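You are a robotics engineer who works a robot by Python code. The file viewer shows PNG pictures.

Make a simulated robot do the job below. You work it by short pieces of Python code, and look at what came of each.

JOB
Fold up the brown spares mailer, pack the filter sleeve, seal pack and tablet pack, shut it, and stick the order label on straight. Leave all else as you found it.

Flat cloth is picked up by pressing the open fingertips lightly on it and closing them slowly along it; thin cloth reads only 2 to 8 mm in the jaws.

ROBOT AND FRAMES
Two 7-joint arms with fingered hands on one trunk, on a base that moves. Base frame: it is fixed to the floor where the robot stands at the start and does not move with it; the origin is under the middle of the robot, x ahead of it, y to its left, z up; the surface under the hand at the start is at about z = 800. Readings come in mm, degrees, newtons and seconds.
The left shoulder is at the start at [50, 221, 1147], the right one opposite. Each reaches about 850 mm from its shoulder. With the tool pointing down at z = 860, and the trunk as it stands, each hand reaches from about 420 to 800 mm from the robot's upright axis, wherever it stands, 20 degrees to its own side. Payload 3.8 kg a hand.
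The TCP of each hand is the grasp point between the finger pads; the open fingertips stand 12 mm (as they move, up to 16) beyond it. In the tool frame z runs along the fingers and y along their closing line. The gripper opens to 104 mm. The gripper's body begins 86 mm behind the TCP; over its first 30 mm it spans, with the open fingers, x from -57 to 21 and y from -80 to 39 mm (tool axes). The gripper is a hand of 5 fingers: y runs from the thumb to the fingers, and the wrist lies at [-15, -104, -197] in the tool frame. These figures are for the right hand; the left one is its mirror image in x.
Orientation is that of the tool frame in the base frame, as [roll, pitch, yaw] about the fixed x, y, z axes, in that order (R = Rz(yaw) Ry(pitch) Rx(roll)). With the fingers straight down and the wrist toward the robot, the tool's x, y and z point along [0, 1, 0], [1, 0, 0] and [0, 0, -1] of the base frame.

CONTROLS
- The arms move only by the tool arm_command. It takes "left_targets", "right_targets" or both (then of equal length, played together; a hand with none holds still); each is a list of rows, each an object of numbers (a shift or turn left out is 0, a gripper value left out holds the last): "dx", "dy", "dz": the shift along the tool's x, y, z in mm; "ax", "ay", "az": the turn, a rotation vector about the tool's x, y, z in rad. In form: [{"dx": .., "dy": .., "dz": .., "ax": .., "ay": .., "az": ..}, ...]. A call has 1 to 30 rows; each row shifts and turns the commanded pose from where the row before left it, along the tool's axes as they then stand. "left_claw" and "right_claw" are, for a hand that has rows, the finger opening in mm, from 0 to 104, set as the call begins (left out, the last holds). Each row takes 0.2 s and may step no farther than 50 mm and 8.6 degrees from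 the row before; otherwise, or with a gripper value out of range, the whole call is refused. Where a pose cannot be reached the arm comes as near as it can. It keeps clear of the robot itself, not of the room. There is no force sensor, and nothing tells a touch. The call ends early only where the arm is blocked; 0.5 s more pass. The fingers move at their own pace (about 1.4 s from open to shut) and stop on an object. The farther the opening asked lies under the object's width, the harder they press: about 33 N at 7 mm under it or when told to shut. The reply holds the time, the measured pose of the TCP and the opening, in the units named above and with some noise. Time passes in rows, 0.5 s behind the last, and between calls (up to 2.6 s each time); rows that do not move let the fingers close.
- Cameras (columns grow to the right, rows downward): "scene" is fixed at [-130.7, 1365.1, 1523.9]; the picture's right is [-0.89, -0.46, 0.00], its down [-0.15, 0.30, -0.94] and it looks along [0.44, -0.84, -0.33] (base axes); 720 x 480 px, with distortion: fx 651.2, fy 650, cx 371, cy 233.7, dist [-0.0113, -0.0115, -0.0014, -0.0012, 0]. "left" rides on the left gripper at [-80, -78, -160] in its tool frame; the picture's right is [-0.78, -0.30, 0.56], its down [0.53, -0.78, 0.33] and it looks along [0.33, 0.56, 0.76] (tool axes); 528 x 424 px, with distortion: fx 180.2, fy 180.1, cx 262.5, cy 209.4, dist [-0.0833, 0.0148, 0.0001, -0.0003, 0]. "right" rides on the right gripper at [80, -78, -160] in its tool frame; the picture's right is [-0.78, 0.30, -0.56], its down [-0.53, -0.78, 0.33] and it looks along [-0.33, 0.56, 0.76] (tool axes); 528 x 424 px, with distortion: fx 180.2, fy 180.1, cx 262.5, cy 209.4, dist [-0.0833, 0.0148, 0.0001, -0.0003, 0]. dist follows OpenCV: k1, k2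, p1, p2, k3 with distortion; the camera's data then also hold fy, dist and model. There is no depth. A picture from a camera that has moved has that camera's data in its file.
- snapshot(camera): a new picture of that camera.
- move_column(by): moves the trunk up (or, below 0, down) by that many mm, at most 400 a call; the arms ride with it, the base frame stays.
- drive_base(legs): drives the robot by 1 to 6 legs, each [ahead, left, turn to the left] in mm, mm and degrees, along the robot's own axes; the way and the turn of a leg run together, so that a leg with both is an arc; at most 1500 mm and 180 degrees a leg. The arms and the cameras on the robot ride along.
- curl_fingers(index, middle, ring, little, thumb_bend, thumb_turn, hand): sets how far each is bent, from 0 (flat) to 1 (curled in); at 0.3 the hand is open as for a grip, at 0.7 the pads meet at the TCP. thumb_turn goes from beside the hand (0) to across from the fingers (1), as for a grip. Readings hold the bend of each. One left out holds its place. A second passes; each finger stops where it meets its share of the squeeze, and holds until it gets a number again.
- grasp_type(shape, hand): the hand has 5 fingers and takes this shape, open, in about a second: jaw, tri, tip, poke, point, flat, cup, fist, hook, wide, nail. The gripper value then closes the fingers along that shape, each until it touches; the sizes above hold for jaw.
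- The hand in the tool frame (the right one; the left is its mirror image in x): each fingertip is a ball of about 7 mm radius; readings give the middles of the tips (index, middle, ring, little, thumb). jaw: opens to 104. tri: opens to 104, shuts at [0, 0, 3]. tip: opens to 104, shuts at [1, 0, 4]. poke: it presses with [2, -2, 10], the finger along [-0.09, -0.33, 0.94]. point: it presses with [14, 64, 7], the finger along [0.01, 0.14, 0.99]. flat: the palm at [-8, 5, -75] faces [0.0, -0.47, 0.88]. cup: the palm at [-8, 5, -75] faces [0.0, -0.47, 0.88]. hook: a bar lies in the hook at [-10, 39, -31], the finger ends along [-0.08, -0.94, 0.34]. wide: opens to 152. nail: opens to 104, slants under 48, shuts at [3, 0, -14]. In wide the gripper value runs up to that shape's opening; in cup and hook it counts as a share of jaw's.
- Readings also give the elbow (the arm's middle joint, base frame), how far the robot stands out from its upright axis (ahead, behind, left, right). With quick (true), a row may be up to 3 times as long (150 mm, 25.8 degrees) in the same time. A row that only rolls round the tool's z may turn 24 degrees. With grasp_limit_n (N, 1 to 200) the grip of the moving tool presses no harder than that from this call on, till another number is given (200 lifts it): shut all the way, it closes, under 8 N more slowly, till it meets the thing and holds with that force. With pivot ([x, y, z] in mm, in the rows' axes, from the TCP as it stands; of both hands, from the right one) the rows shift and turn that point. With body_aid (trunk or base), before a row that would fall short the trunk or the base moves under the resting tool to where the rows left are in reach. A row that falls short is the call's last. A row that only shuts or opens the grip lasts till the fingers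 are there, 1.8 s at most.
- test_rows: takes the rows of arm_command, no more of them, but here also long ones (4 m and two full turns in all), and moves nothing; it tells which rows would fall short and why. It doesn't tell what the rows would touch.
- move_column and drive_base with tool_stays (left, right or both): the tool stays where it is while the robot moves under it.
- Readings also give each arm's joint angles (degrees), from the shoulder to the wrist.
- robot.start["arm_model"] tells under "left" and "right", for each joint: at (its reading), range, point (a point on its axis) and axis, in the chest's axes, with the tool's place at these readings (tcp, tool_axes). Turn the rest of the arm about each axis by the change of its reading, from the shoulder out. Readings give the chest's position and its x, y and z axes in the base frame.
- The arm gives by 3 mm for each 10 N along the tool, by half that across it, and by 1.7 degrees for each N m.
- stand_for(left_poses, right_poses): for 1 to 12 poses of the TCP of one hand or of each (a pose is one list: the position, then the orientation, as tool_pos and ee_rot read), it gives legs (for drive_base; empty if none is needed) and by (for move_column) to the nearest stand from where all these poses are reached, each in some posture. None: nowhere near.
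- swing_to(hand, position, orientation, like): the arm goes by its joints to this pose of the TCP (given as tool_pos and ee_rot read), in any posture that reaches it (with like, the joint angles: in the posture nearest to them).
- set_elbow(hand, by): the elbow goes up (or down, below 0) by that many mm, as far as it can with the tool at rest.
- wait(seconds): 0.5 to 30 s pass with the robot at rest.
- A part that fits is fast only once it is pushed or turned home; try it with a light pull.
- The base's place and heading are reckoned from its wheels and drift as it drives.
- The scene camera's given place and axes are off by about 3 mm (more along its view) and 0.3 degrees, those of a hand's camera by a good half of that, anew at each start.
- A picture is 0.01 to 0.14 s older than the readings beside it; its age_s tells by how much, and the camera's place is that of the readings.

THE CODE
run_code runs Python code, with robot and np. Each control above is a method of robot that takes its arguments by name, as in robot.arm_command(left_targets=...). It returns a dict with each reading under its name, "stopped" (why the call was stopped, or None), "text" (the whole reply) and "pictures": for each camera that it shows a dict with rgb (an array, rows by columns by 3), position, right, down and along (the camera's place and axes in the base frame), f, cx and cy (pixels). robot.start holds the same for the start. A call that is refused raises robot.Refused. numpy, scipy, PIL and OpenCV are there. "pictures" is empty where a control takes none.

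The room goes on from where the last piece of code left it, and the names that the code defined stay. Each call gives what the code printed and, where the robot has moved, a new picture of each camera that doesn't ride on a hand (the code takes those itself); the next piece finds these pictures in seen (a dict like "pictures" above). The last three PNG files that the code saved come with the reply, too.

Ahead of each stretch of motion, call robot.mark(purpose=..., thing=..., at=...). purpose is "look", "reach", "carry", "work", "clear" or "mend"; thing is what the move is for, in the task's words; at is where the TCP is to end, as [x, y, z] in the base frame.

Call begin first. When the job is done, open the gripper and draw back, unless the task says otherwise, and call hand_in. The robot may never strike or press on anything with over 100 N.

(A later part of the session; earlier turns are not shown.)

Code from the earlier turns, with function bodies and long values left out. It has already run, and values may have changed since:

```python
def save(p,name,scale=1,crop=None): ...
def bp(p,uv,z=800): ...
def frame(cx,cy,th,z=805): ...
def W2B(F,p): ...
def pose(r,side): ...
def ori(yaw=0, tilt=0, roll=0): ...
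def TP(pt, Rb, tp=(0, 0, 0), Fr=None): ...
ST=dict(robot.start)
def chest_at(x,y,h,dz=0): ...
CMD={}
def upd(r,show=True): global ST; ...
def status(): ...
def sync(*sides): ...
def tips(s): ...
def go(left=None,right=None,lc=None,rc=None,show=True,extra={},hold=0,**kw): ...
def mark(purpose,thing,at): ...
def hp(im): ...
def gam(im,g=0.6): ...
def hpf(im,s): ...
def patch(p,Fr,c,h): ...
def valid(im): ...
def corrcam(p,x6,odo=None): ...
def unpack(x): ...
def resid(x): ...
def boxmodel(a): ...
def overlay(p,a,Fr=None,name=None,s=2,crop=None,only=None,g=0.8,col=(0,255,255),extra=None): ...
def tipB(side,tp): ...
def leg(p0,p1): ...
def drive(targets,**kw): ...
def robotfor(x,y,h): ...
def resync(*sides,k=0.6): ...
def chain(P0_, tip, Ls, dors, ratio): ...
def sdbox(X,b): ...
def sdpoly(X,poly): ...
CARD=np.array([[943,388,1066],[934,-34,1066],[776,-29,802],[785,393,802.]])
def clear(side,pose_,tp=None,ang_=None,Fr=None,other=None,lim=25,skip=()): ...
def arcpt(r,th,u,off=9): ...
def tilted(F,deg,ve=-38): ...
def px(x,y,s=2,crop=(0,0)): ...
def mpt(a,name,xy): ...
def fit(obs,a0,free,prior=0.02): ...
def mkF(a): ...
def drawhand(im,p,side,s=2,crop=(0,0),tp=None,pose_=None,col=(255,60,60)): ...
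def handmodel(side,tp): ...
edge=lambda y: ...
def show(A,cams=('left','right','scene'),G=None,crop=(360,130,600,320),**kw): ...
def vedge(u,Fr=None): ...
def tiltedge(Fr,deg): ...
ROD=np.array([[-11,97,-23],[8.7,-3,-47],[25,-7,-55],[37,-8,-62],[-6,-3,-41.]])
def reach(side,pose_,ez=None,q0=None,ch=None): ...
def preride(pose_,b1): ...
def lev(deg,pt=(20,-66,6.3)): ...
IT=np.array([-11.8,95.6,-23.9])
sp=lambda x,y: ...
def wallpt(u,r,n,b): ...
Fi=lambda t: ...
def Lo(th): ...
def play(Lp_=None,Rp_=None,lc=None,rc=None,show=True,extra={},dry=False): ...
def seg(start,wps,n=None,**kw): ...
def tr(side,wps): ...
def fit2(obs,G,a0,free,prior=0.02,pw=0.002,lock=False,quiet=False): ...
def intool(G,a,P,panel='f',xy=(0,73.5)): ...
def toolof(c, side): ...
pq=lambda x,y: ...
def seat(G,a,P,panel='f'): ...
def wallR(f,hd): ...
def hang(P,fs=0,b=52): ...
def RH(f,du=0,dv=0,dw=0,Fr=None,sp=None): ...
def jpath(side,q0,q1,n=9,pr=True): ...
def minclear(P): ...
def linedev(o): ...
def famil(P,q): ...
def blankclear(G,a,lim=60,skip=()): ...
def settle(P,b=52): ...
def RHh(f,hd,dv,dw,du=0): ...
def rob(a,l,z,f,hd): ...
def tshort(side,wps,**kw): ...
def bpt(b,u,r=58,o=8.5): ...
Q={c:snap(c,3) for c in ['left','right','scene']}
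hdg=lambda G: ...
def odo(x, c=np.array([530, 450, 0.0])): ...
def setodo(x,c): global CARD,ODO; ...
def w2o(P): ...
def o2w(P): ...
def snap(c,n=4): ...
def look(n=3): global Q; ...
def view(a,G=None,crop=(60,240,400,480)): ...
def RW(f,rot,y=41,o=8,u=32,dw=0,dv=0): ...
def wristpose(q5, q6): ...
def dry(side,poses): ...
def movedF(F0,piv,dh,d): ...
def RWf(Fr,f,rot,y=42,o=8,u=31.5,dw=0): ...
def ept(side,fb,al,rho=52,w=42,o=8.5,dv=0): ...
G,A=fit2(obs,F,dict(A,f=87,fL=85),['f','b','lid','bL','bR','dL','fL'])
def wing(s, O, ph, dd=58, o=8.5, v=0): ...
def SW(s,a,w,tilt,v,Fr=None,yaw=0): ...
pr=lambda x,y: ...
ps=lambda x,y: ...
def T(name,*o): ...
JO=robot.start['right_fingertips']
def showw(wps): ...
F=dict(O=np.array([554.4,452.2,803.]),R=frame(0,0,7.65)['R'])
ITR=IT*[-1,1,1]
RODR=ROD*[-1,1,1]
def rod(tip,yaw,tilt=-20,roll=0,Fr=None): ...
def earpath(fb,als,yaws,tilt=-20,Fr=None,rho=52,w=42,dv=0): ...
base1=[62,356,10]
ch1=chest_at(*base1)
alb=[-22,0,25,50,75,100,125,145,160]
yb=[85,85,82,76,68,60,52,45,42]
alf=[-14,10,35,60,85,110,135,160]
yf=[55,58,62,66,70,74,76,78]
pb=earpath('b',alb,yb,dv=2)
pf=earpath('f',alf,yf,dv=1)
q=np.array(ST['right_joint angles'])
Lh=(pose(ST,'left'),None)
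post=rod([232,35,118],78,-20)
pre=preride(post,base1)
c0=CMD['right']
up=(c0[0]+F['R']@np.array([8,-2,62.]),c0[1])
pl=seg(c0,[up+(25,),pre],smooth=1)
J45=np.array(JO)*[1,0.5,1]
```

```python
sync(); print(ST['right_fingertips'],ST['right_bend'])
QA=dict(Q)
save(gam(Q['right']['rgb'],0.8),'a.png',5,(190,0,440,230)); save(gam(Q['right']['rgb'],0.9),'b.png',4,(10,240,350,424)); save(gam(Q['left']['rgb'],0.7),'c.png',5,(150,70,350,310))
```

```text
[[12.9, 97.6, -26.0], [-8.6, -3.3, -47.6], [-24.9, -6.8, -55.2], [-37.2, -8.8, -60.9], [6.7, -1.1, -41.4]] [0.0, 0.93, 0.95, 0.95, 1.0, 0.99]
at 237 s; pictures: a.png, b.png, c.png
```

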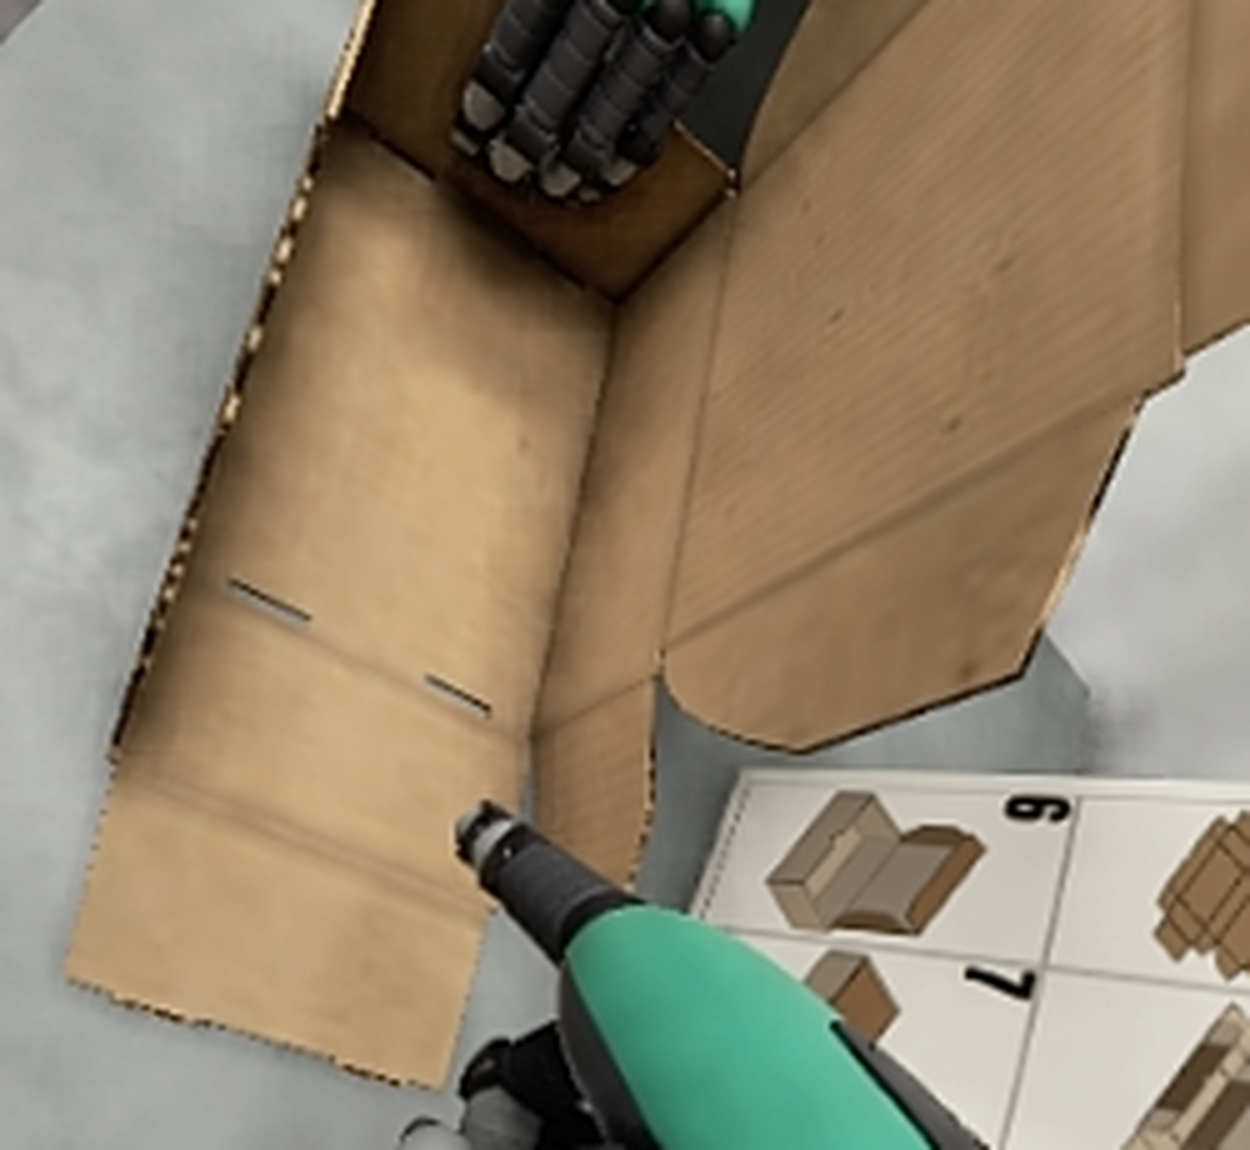

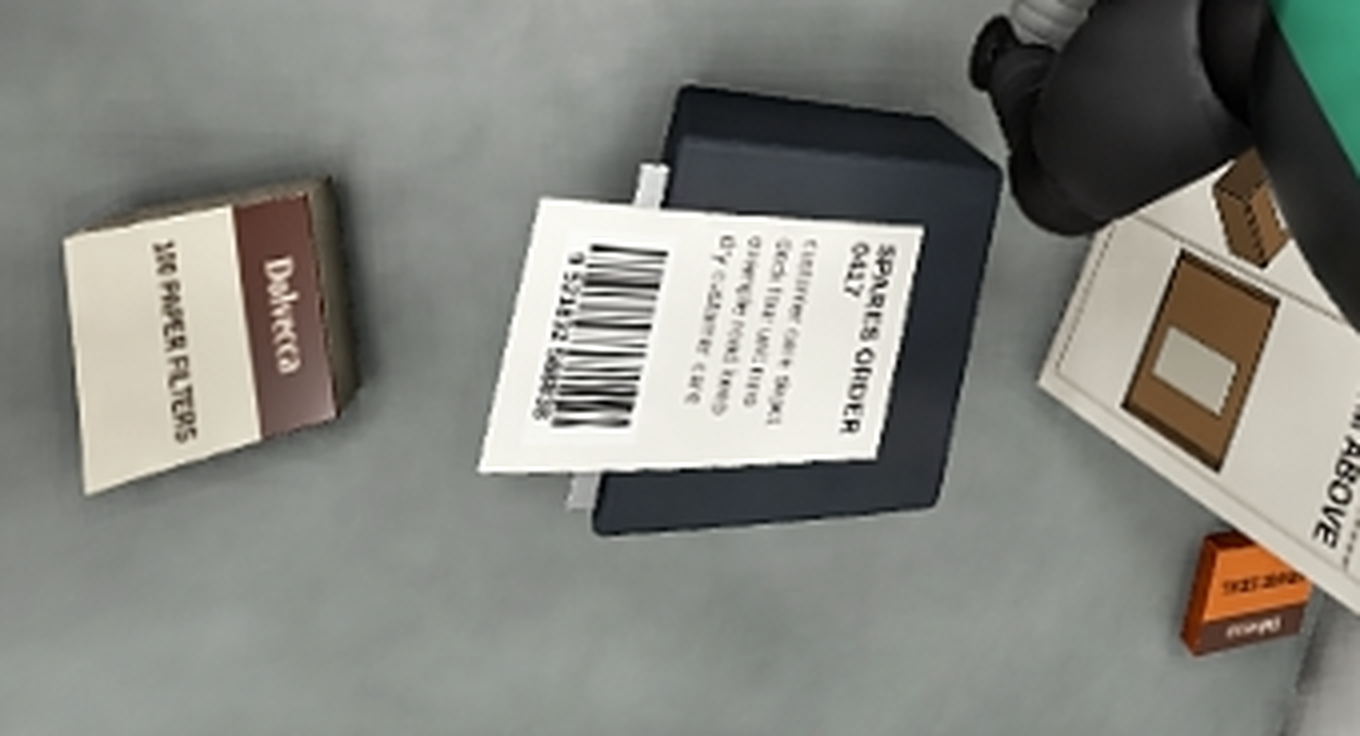

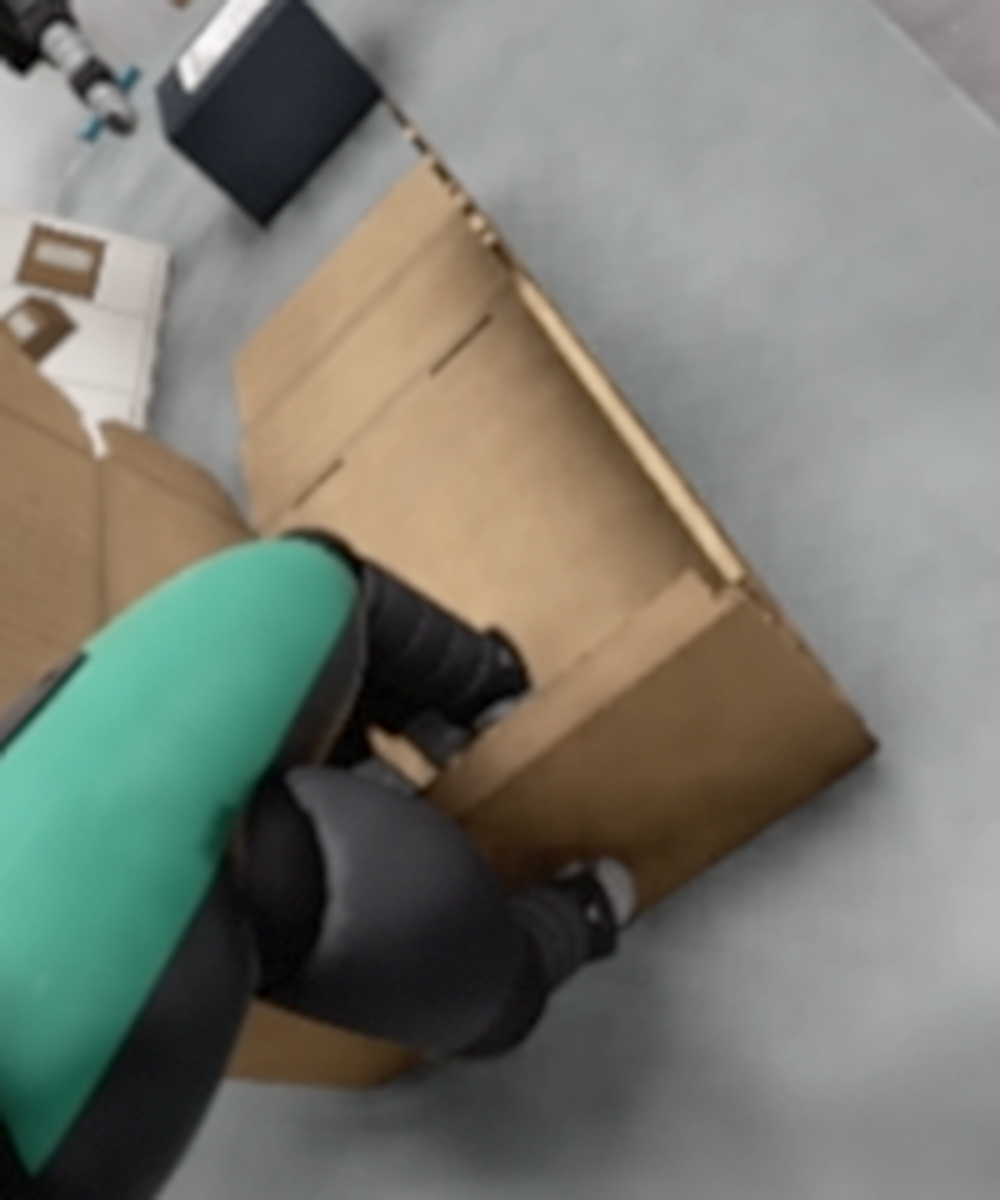

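```python
r_,l_,s_=Q['right'],Q['left'],Q['scene']
ca=(190,0);cb=(10,240);cc=(150,70)
obsR=[(r_,px(231,582,5,ca),'base',(116.5,-57)),(r_,px(310,620,5,ca),'base',(116.5,-25)),(r_,px(427,681,5,ca),'base',(116.5,25)),(r_,px(490,713,5,ca),'base',(116.5,57)),
(r_,px(66,978,5,ca),'iR',(-73,71)),(r_,px(445,1087,5,ca),'iR',(73,71)),(r_,px(531,737,5,ca),'base',(121,78.5)),(r_,px(660,675,5,ca),'b',(120,73.5)),(r_,px(1181,372,5,ca),'lid',(111,152)),(r_,px(1020,675,5,ca),'dR',(126,63)),(r_,px(800,749,5,ca),'dR',(66,63)),
(r_,px(735,195,5,ca),'lid',(-111,0)),(r_,px(654,790,5,ca),'bR',(68,48))]
obsL=[(l_,px(877,745,5,cc),'base',(-123,-79.5)),(l_,px(491,316,5,cc),'base',(116.5,-57)),(l_,px(431,374,5,cc),'base',(116.5,-25)),(l_,px(341,462,5,cc),'base',(116.5,25)),(l_,px(296,505,5,cc),'base',(116.5,57)),(l_,px(428,158,5,cc),'iR',(-73,71)),(l_,px(233,362,5,cc),'iR',(73,71)),(l_,px(735,578,5,cc),'f',(-120,73.5)),(l_,px(520,279,5,cc),'f',(-11,73.5))]
G,a=fit2(obsR,F,A,['b','lid','dR','bR'],lock=True); print(hdg(G))
G1,a1=fit2(obsL,F,A,['f'],lock=True); print(hdg(G1))
G2,a2=fit2(obsR+obsL,F,A,['f','b','lid','dR','bR'],lock=False); print(hdg(G2))
print('inner wall foot',W2B(G,bp(r_,px(618,302,5,ca),803)),W2B(G,bp(r_,px(436,180,5,ca),803)),W2B(G,bp(r_,px(345,113,5,ca),803)))
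lab=[bp(r_,px(*p,4,cb),877.5) for p in [(923,226),(875,459),(478,471),(541,198)]]; print(np.round(lab,1)); 
print(np.round([w2o(np.array(p+(877.5,))) for p in [(658,44),(674,-31),(561,-55),(545,19)]],1))
sl=[bp(r_,px(*p,4,cb),819.5) for p in [(338,417),(85,494),(64,240),(307,193)]]; print(np.round(sl,1)); print(np.round([w2o(np.array(p+(819.5,))) for p in [(515,-85),(466,-114),(427,-50),(476,-21)]],1))
```

```text
O [564.9 460.9 803. ] rot [ 0.1 -0.   5.5] {'b': 87.2, 'lid': -0.3, 'dR': 0.9, 'bR': -15.6} res [ 0.2  0.7  0.1  0.6 -0.7 -0.6 -0.1 -0.5  0.4 -0.3 -0.2 -0.  -0.3  0.8 -0.3 -0.9 -2.1  0.7  2.  -1.9  0.3 -0.5 -0.2  0.7 -0.2  3.5]
13.132428758179405
O [563.5 460.  803. ] rot [0.1 0.  5. ] {'f': 88.4} res [ 0.2  0.1 -0.4  0.2 -0.1 -0.2  0.6 -1.1 -0.7  0.4 -0.5  0.   0.  -0.6 -0.1 -0.2  0.4  0.6]
12.649545599795312
O [564.2 460.7 803.9] rot [ 0.4 -0.4  5.3] {'f': 88.6, 'b': 86.5, 'lid': -0.2, 'dR': 0.9, 'bR': -16.2} res [-0.3  0.4 -0.4  0.3 -1.1 -0.9 -0.4 -0.8 -0.6 -0.7 -0.8 -0.1 -0.5  0.5 -0.4 -1.  -1.3  0.6  2.2 -1.7  0.2 -0.4  0.5  0.1 -0.2  3.5 -0.1  0.1 -0.8  0.8 -0.6
  0.4  0.  -0.6 -1.4  0.8 -0.9  1.  -0.6  0.1 -0.3 -0.9  0.1  0.6]
12.938479373283856
inner wall foot [[-124.    79.    -0.3]] [[-118.5  -24.3   -0.2]] [[-120.2  -70.4   -0.2]]
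[[[656.5  70.5 877.5]]

 [[676.   -4.2 877.5]]

 [[565.6 -31.1 877.5]]

 [[546.8  41.6 877.5]]]
[[661.3  64.5 877.5]
 [680.   -9.9 877.5]
 [568.  -38.  877.5]
 [549.3  35.4 877.5]]
[[[524.1 -64.1 819.5]]

 [[476.5 -95.5 819.5]]

 [[436.2 -34.1 819.5]]

 [[483.6  -2.5 819.5]]]
[[ 523.1  -69.7  819.5]
 [ 475.2 -100.4  819.5]
 [ 433.9  -37.9  819.5]
 [ 481.8   -7.1  819.5]]
at 237 s; pictures: none, as the robot has not moved
```

```python
F=frame(564.6,460.7,13.0,803); A.update(b=87,lid=-0.3,dR=1,bR=-16,f=88.5)
ITR=np.array([12.4,96.8,-25.]); RODR=np.array(ST['right_fingertips'])
print(CARD.round())
Lh=(pose(ST,'left'),None)
alb=[-27,0,25,50,75,100,125,145,162]; yb=[72,72,70,67,63,58,52,46,42]
pb=earpath('b',alb,yb,dv=2)
app=[rod([218,100,98],74),rod([190,116,58],72)]
pl=seg(CMD['right'],app+[pb[0]+(20,)],smooth=1)
for p in pl: print(W2B(F,p[0]+p[1]@ITR).round(),clear('right',p,RODR,A,F,lim=30))
for al,p in zip(alb,pb):
    print('b',al,reach('right',p,1100),clear('right',p,RODR,{**A,'bR':max(al,-16)},F,other=Lh,lim=25))
```

```text
[[ 933.  419. 1066.]
 [ 940.   -3. 1066.]
 [ 782.   -4.  802.]
 [ 775.  418.  802.]]
[225.  23. 113.] 
[222.  52. 107.] 
[217.  82.  98.] 
[205. 103.  80.] bR:index 21
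[189. 113.  61.] bR:index 5
[173. 113.  48.] bR:index 2
[162. 112.  42.] bR:index 0 | dR:palm 28
b -27 q [ 88  35 -82  53  96 -77 -58] e 0/0 el [ 426.   62. 1100.] bR:index 0
b 0 q [ 87  41 -82  63  96 -76 -55] e 0/0 el [ 414.   31. 1100.] bR:index -5
b 25 q [ 86  47 -82  73  95 -75 -48] e 0/0 el [ 399.    4. 1100.] bR:index -1
b 50 q [ 85  51 -82  83  93 -73 -40] e 0/0 el [ 387.  -14. 1100.] bR:index -1
b 75 q [ 85  53 -83  90  91 -72 -30] e 0/0 el [ 380.  -24. 1100.] bR:index -1
b 100 q [ 85  53 -84  96  87 -70 -20] e 0/0 el [ 380.  -23. 1100.] bR:index -1
b 125 q [ 86  51 -85  98  84 -70  -8] e 0/0 el [ 386.  -15. 1100.] bR:index -1 | dR:palm 23
b 145 q [ 86  49 -86  98  81 -69   1] e 0/0 el [ 394.   -4. 1100.] bR:index -0 | dR:palm 20,little 25
b 162 q [ 87  46 -86  97  80 -70   7] e 0/0 el [ 401.    7. 1100.] b:index 16 | bR:index -0 | dR:palm 12,little 18
at 237 s; pictures: none, as the robot has not moved
```

```python
alb=[-29,0,25,50,75,100,125,145,163]
pb=earpath('b',alb,yb,dv=2)
app=[rod([220,104,98],74),rod([192,121,58],72)]
pl=seg(CMD['right'],app+[pb[0]+(20,)],smooth=1,ease=True)
pl2=seg(pl[-1],pb[1:],v=17)
play(None,pl,show=False)
mark('work','brown spares mailer: right back ear',pb[-1][0])
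play(None,pl2)
look(2); view({**A,'bR':163})
```

```text
left box [-130.3  -17.5   29.9] err [-6.9 -0.8 -0.1] aerr [-0.   0.9  0.4] w 9.2 elbow [211.0, 782.9, 970.4] q [ 47.  38. -37.  92.  85. -84. -59.]
right box [157.7  -1.   52.6] err [9.2 7.5 1. ] aerr [ 0.7  0.4 -4.7] w 79.7 elbow [403.7, 7.4, 1143.2] q [ 100.   46. -103.   96.   86.  -61.   11.]
at 242 s; pictures: scene, a.png, b.png, c.png
```

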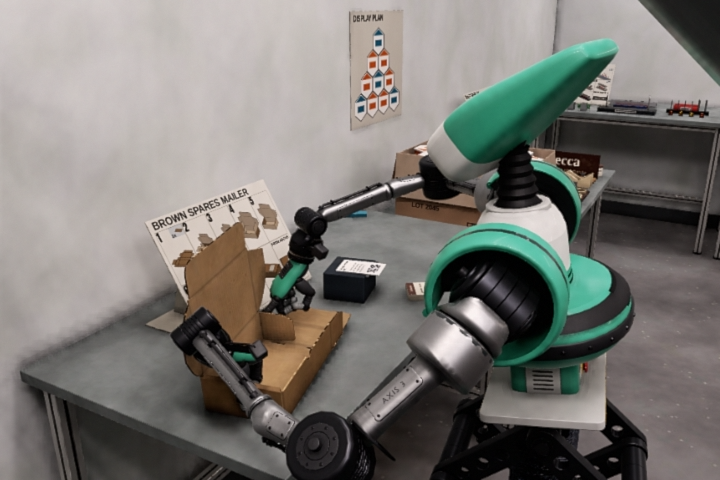

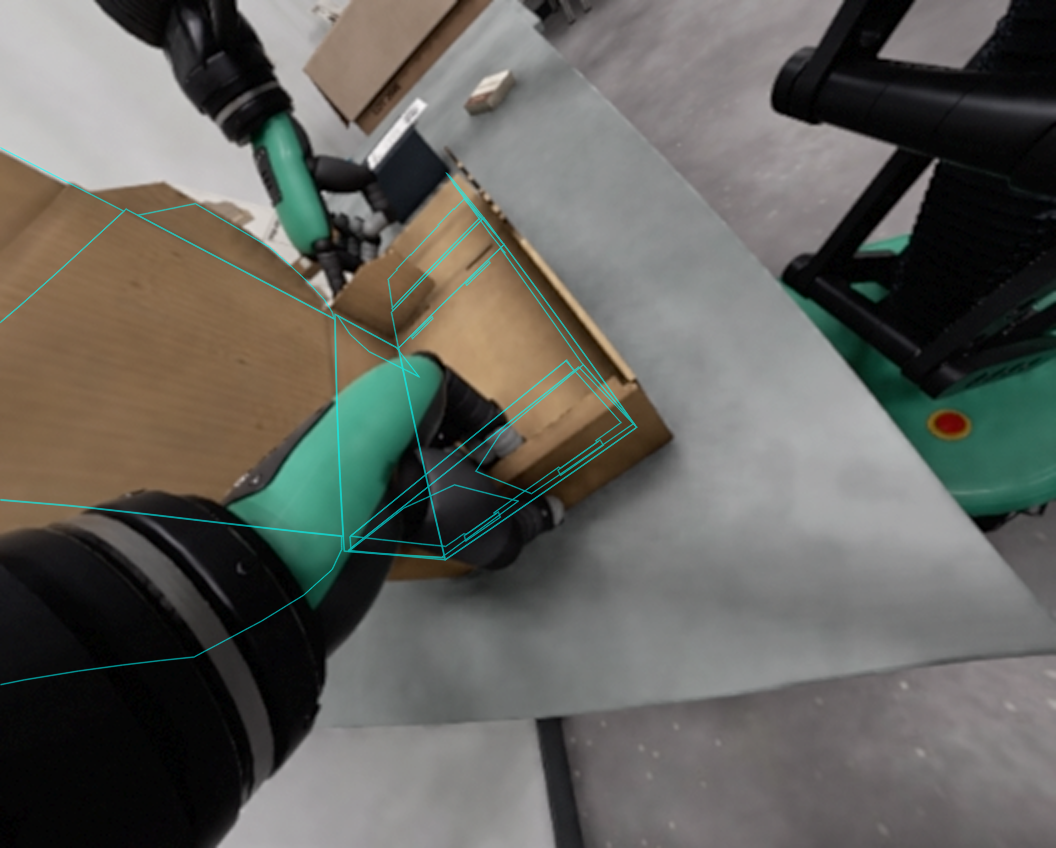

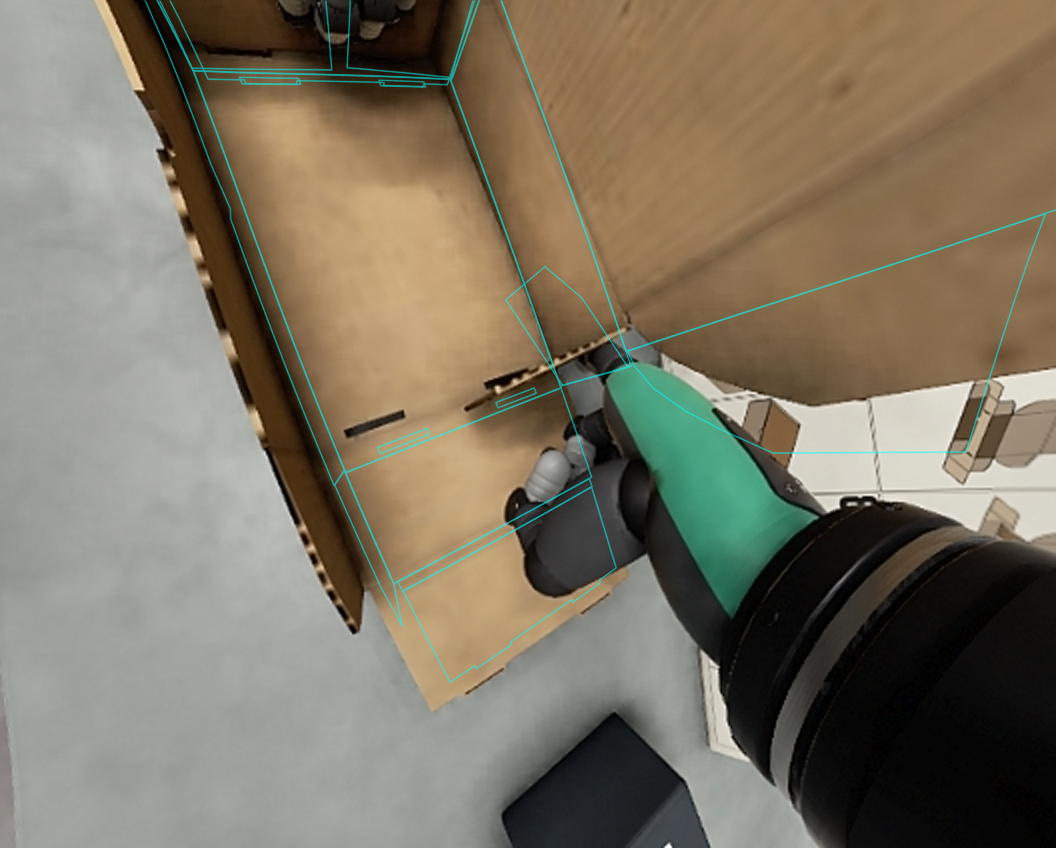

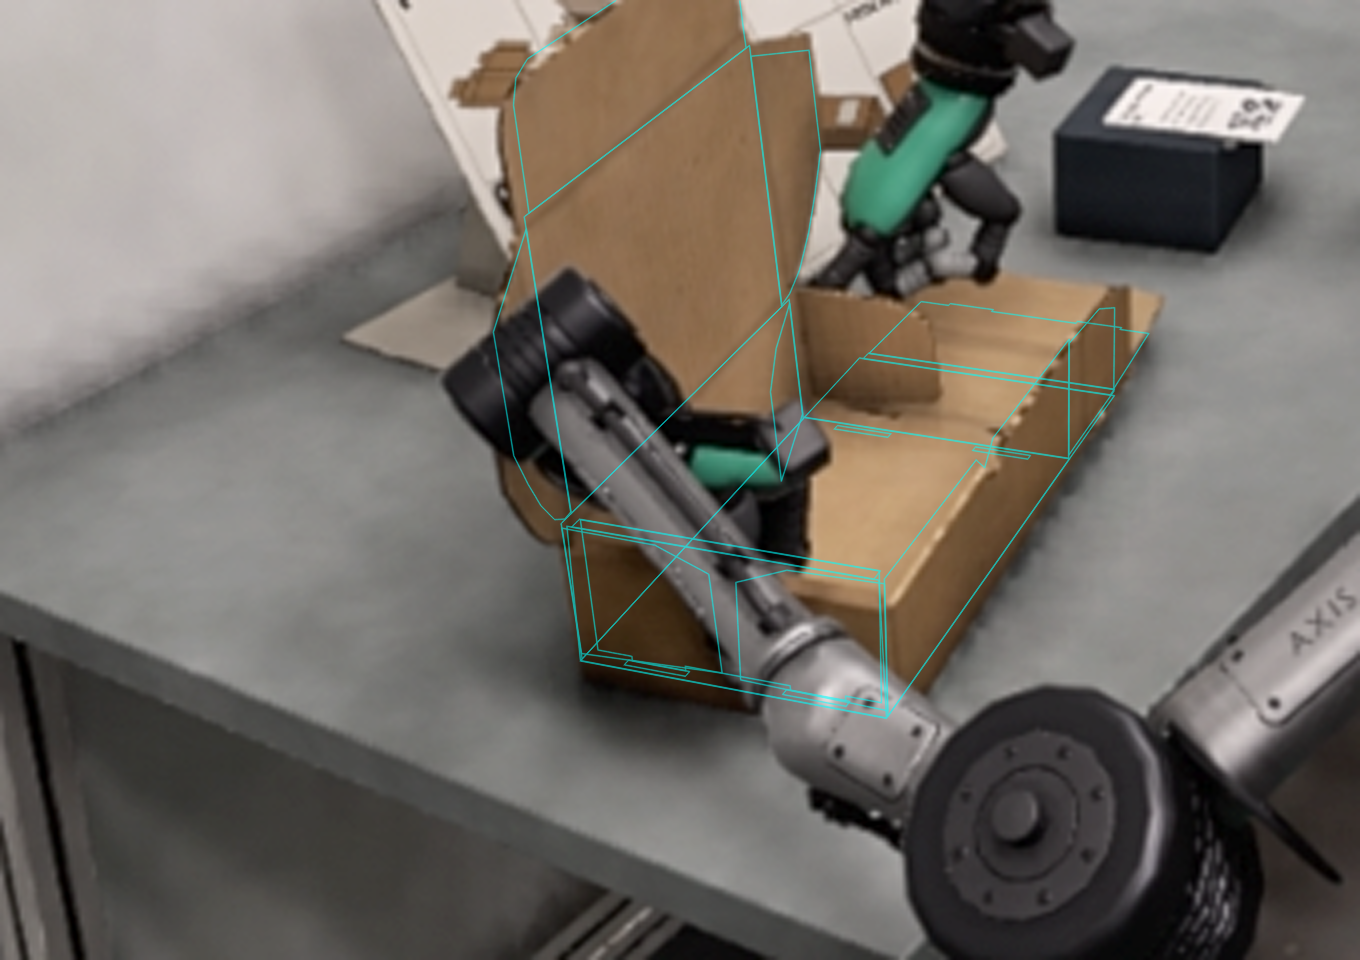

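```python
print(tips('right'),ST['right_bend'],ST['right_fingertips']); print(tips('left'),ST['left_bend'])
save(gam(Q['right']['rgb'],0.7),'a.png',7,(210,120,370,260)); save(gam(Q['left']['rgb'],0.7),'b.png',5,(130,50,350,310)); save(gam(Q['right']['rgb'],0.6),'c.png',6,(50,0,270,110))
```

```text
[[106.7  76.5  43.2]
 [156.9  14.1  98.7]
 [170.3  23.4 107. ]
 [180.1  30.8 113.1]
 [144.5   4.2  92.2]] [0.06, 0.93, 0.95, 0.95, 1.0, 0.99] [[-6.4, 90.5, -21.6], [-8.6, -3.3, -47.6], [-24.9, -6.8, -55.2], [-37.2, -8.8, -60.9], [7.3, -1.6, -41.4]]
[[-128.5  -21.5   31.1]
 [-125.9   -6.9   31.1]
 [-121.9    8.4   31.5]
 [-117.9   23.5   42.9]
 [-147.1  -17.8   26.4]] [0.73, 0.72, 0.71, 0.7, 0.63, 1.0]
at 242 s; pictures: a.png, b.png, c.png
```

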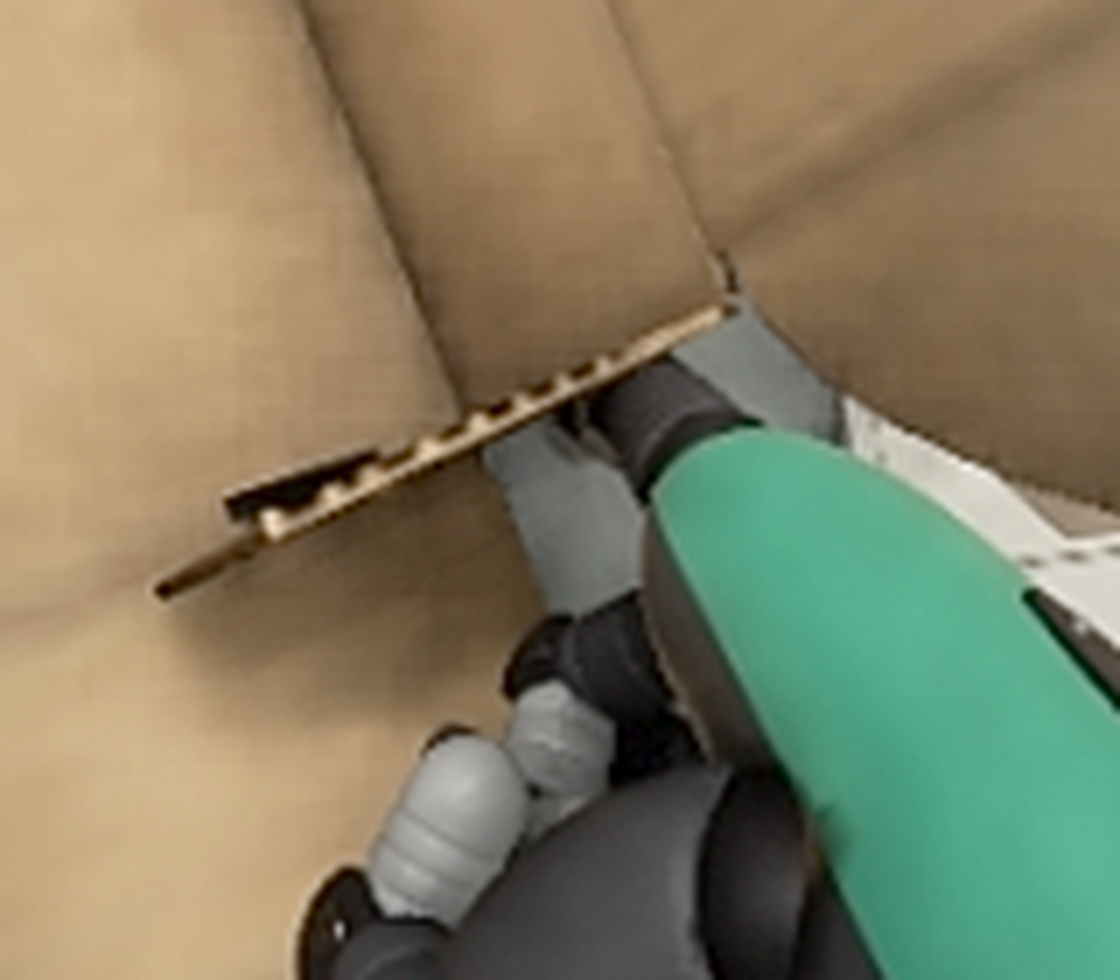

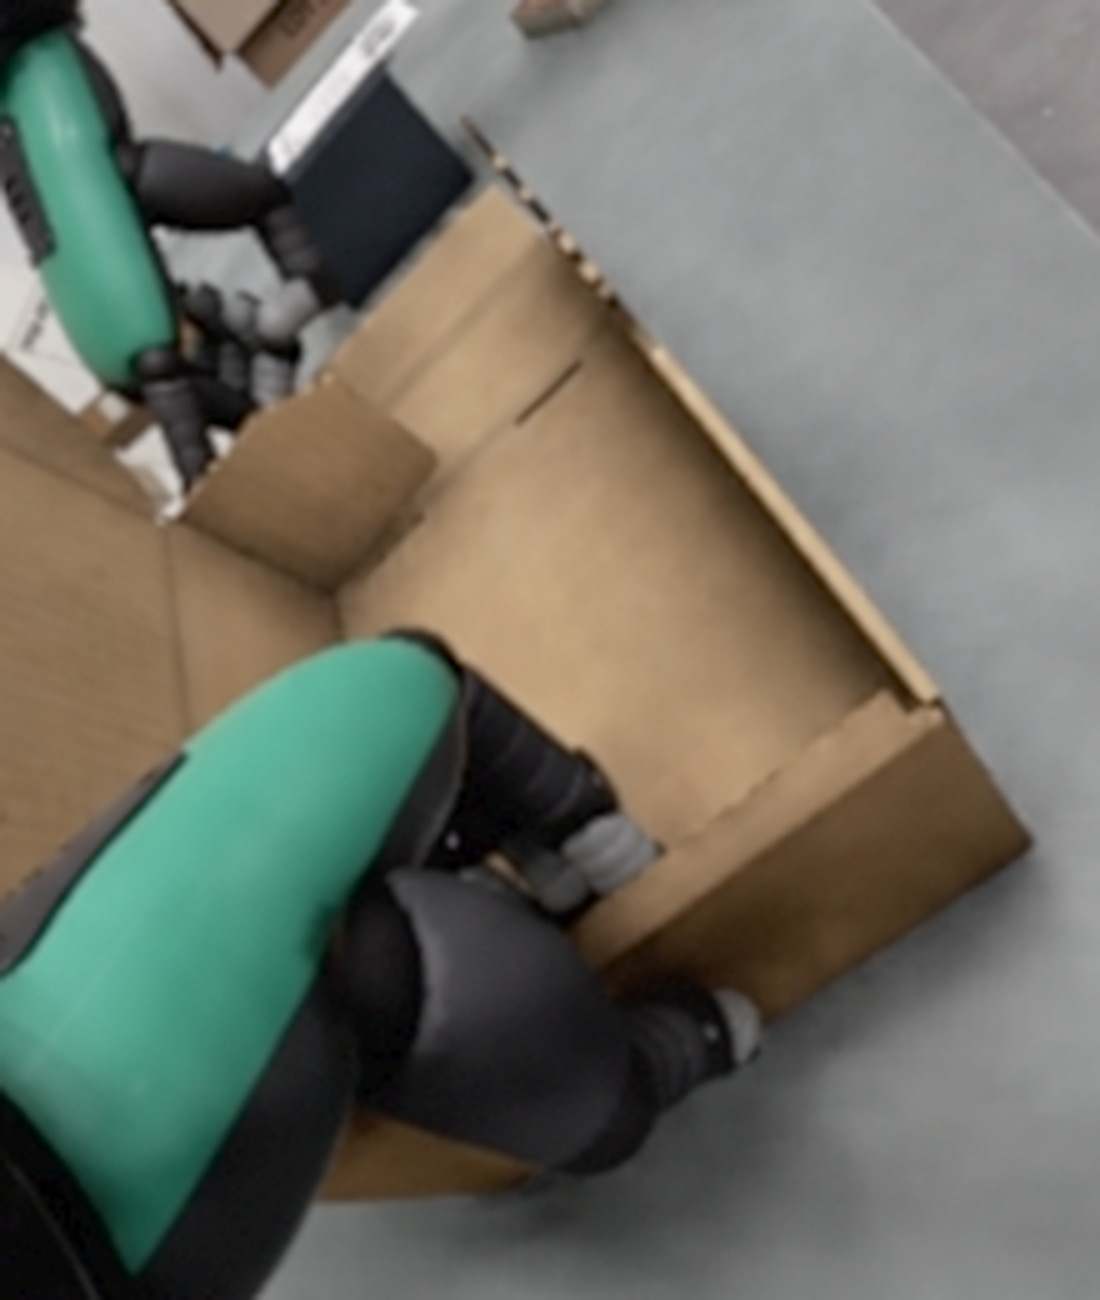

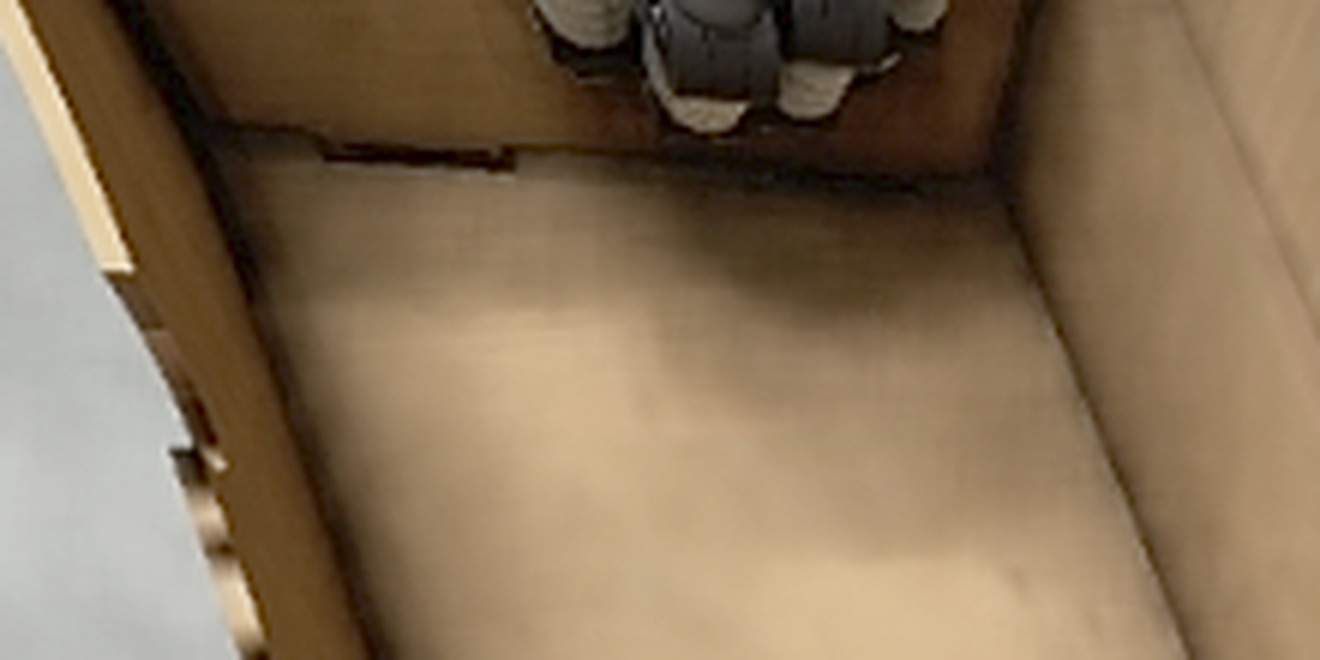

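```python
wp=[rod([105,72,42],44),rod([135,74,42],47),rod([158,62,42],52)]
mark('mend','brown spares mailer: free the finger from the right back ear',wp[-1][0])
go(right=wp,v=12)
print(tips('right'),ST['right_bend']); print(tips('left'),ST['left_bend'])
look(3); view({**A,'bR':45})
```

```text
left box [-121.1  -17.2   30.5] err [ 2.3 -0.4  0.5] aerr [0.  0.  0.2] w 9.4 elbow [209.1, 780.3, 969.9] q [ 48.  37. -38.  92.  85. -84. -59.]
right box [244.1  10.8  52.3] err [0.  0.3 0.7] aerr [0.1 0.1 0.1] w 83.8 elbow [386.9, -19.3, 1136.1] q [  98.   53. -100.   88.   96.  -64.  -21.]
[[158.9  62.9  42.5]
 [239.   25.6  98.2]
 [249.6  38.  106.5]
 [257.1  47.8 112.6]
 [229.6  13.2  91.3]] [0.0, 0.93, 0.95, 0.95, 1.0, 0.99]
[[-114.4  -24.8   30.2]
 [-112.    -8.1   29.6]
 [-111.7    9.3   31.4]
 [-109.1   24.4   43.6]
 [-131.5  -18.9   28.4]] [0.71, 0.71, 0.7, 0.7, 0.65, 1.0]
at 244 s; pictures: scene, a.png, b.png, c.png
```

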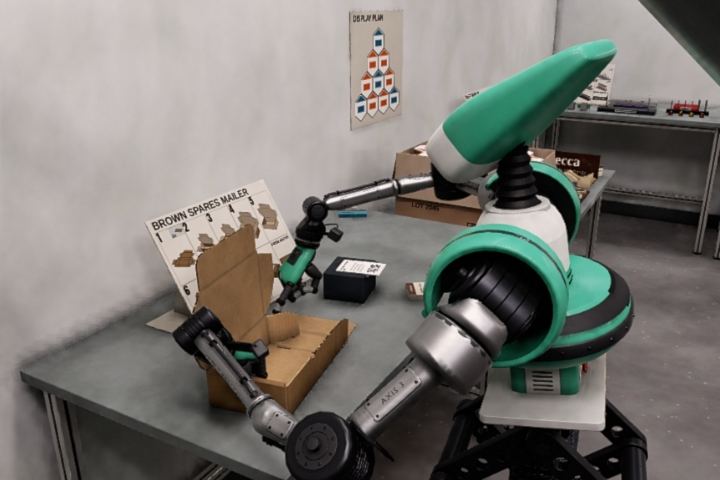

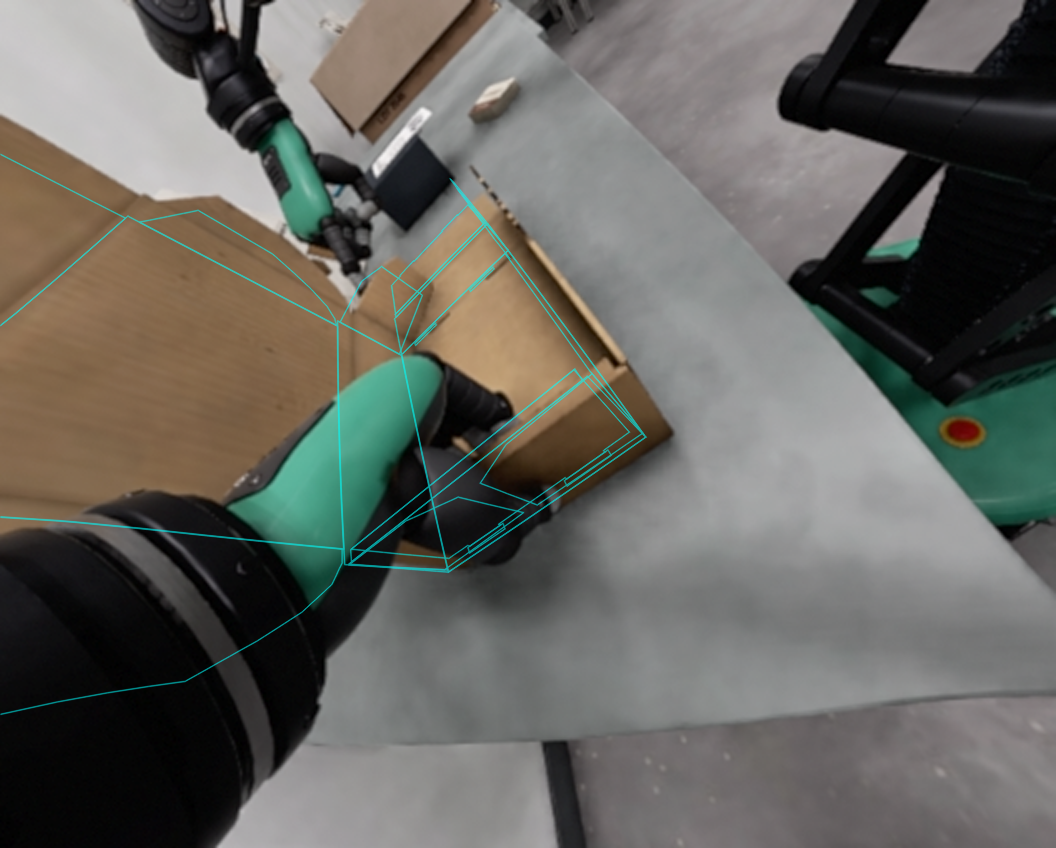

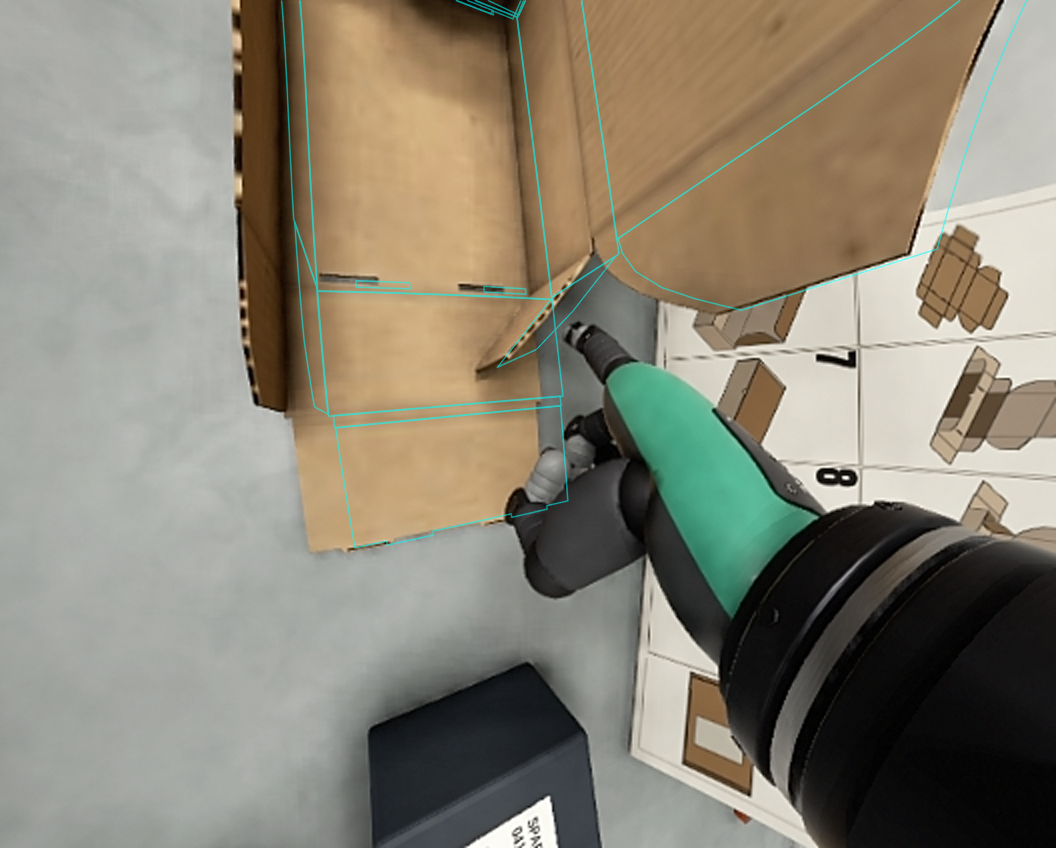

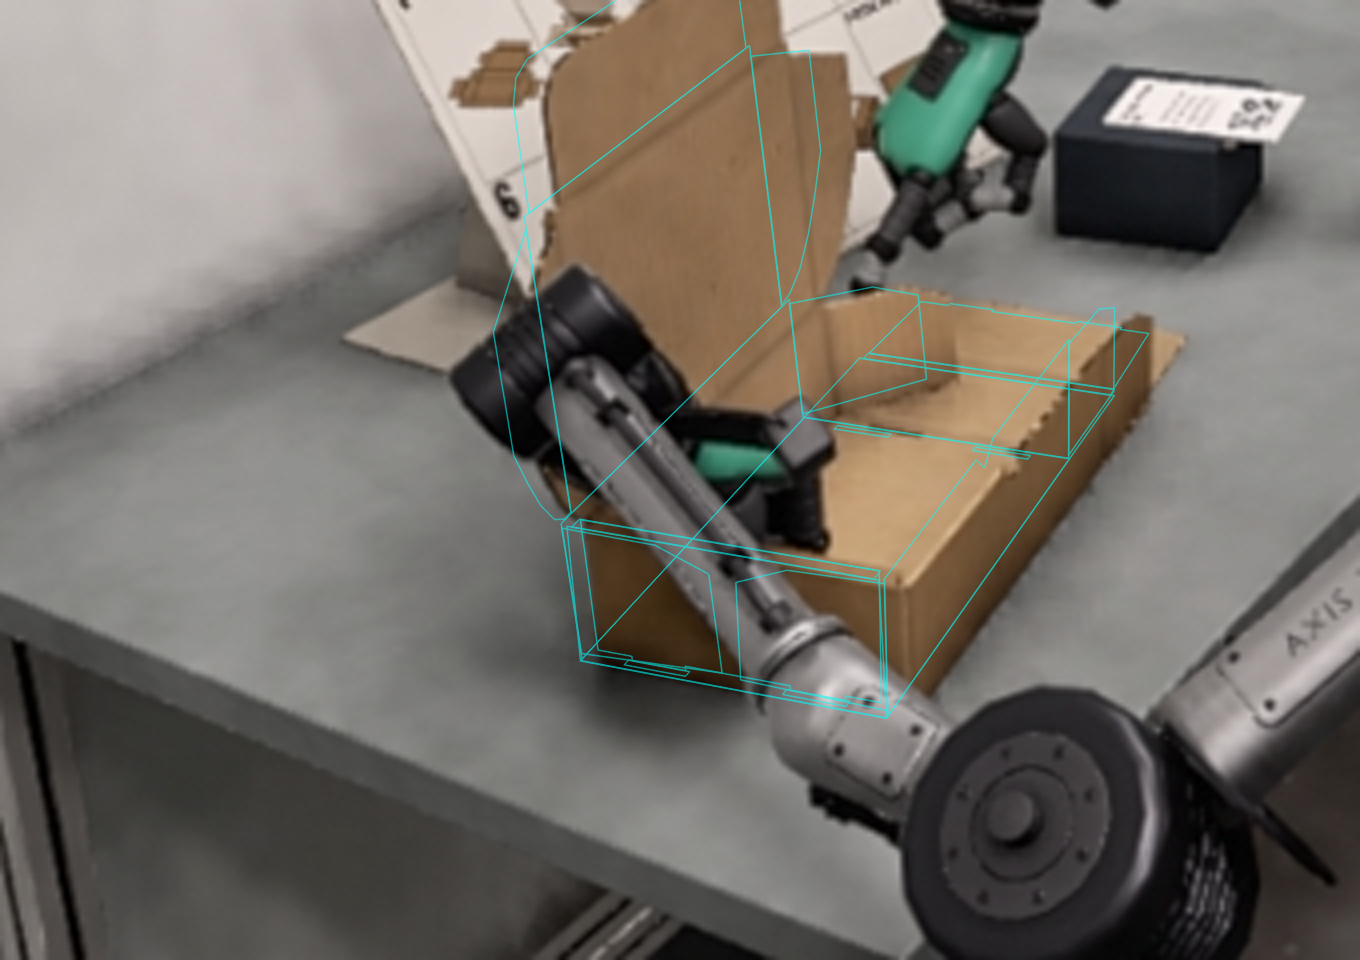

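```python
save(gam(Q['right']['rgb'],0.8),'a.png',5,(100,0,340,290)); save(gam(Q['left']['rgb'],0.7),'b.png',5,(150,70,350,310))
```

```text
at 244 s; pictures: a.png, b.png
```

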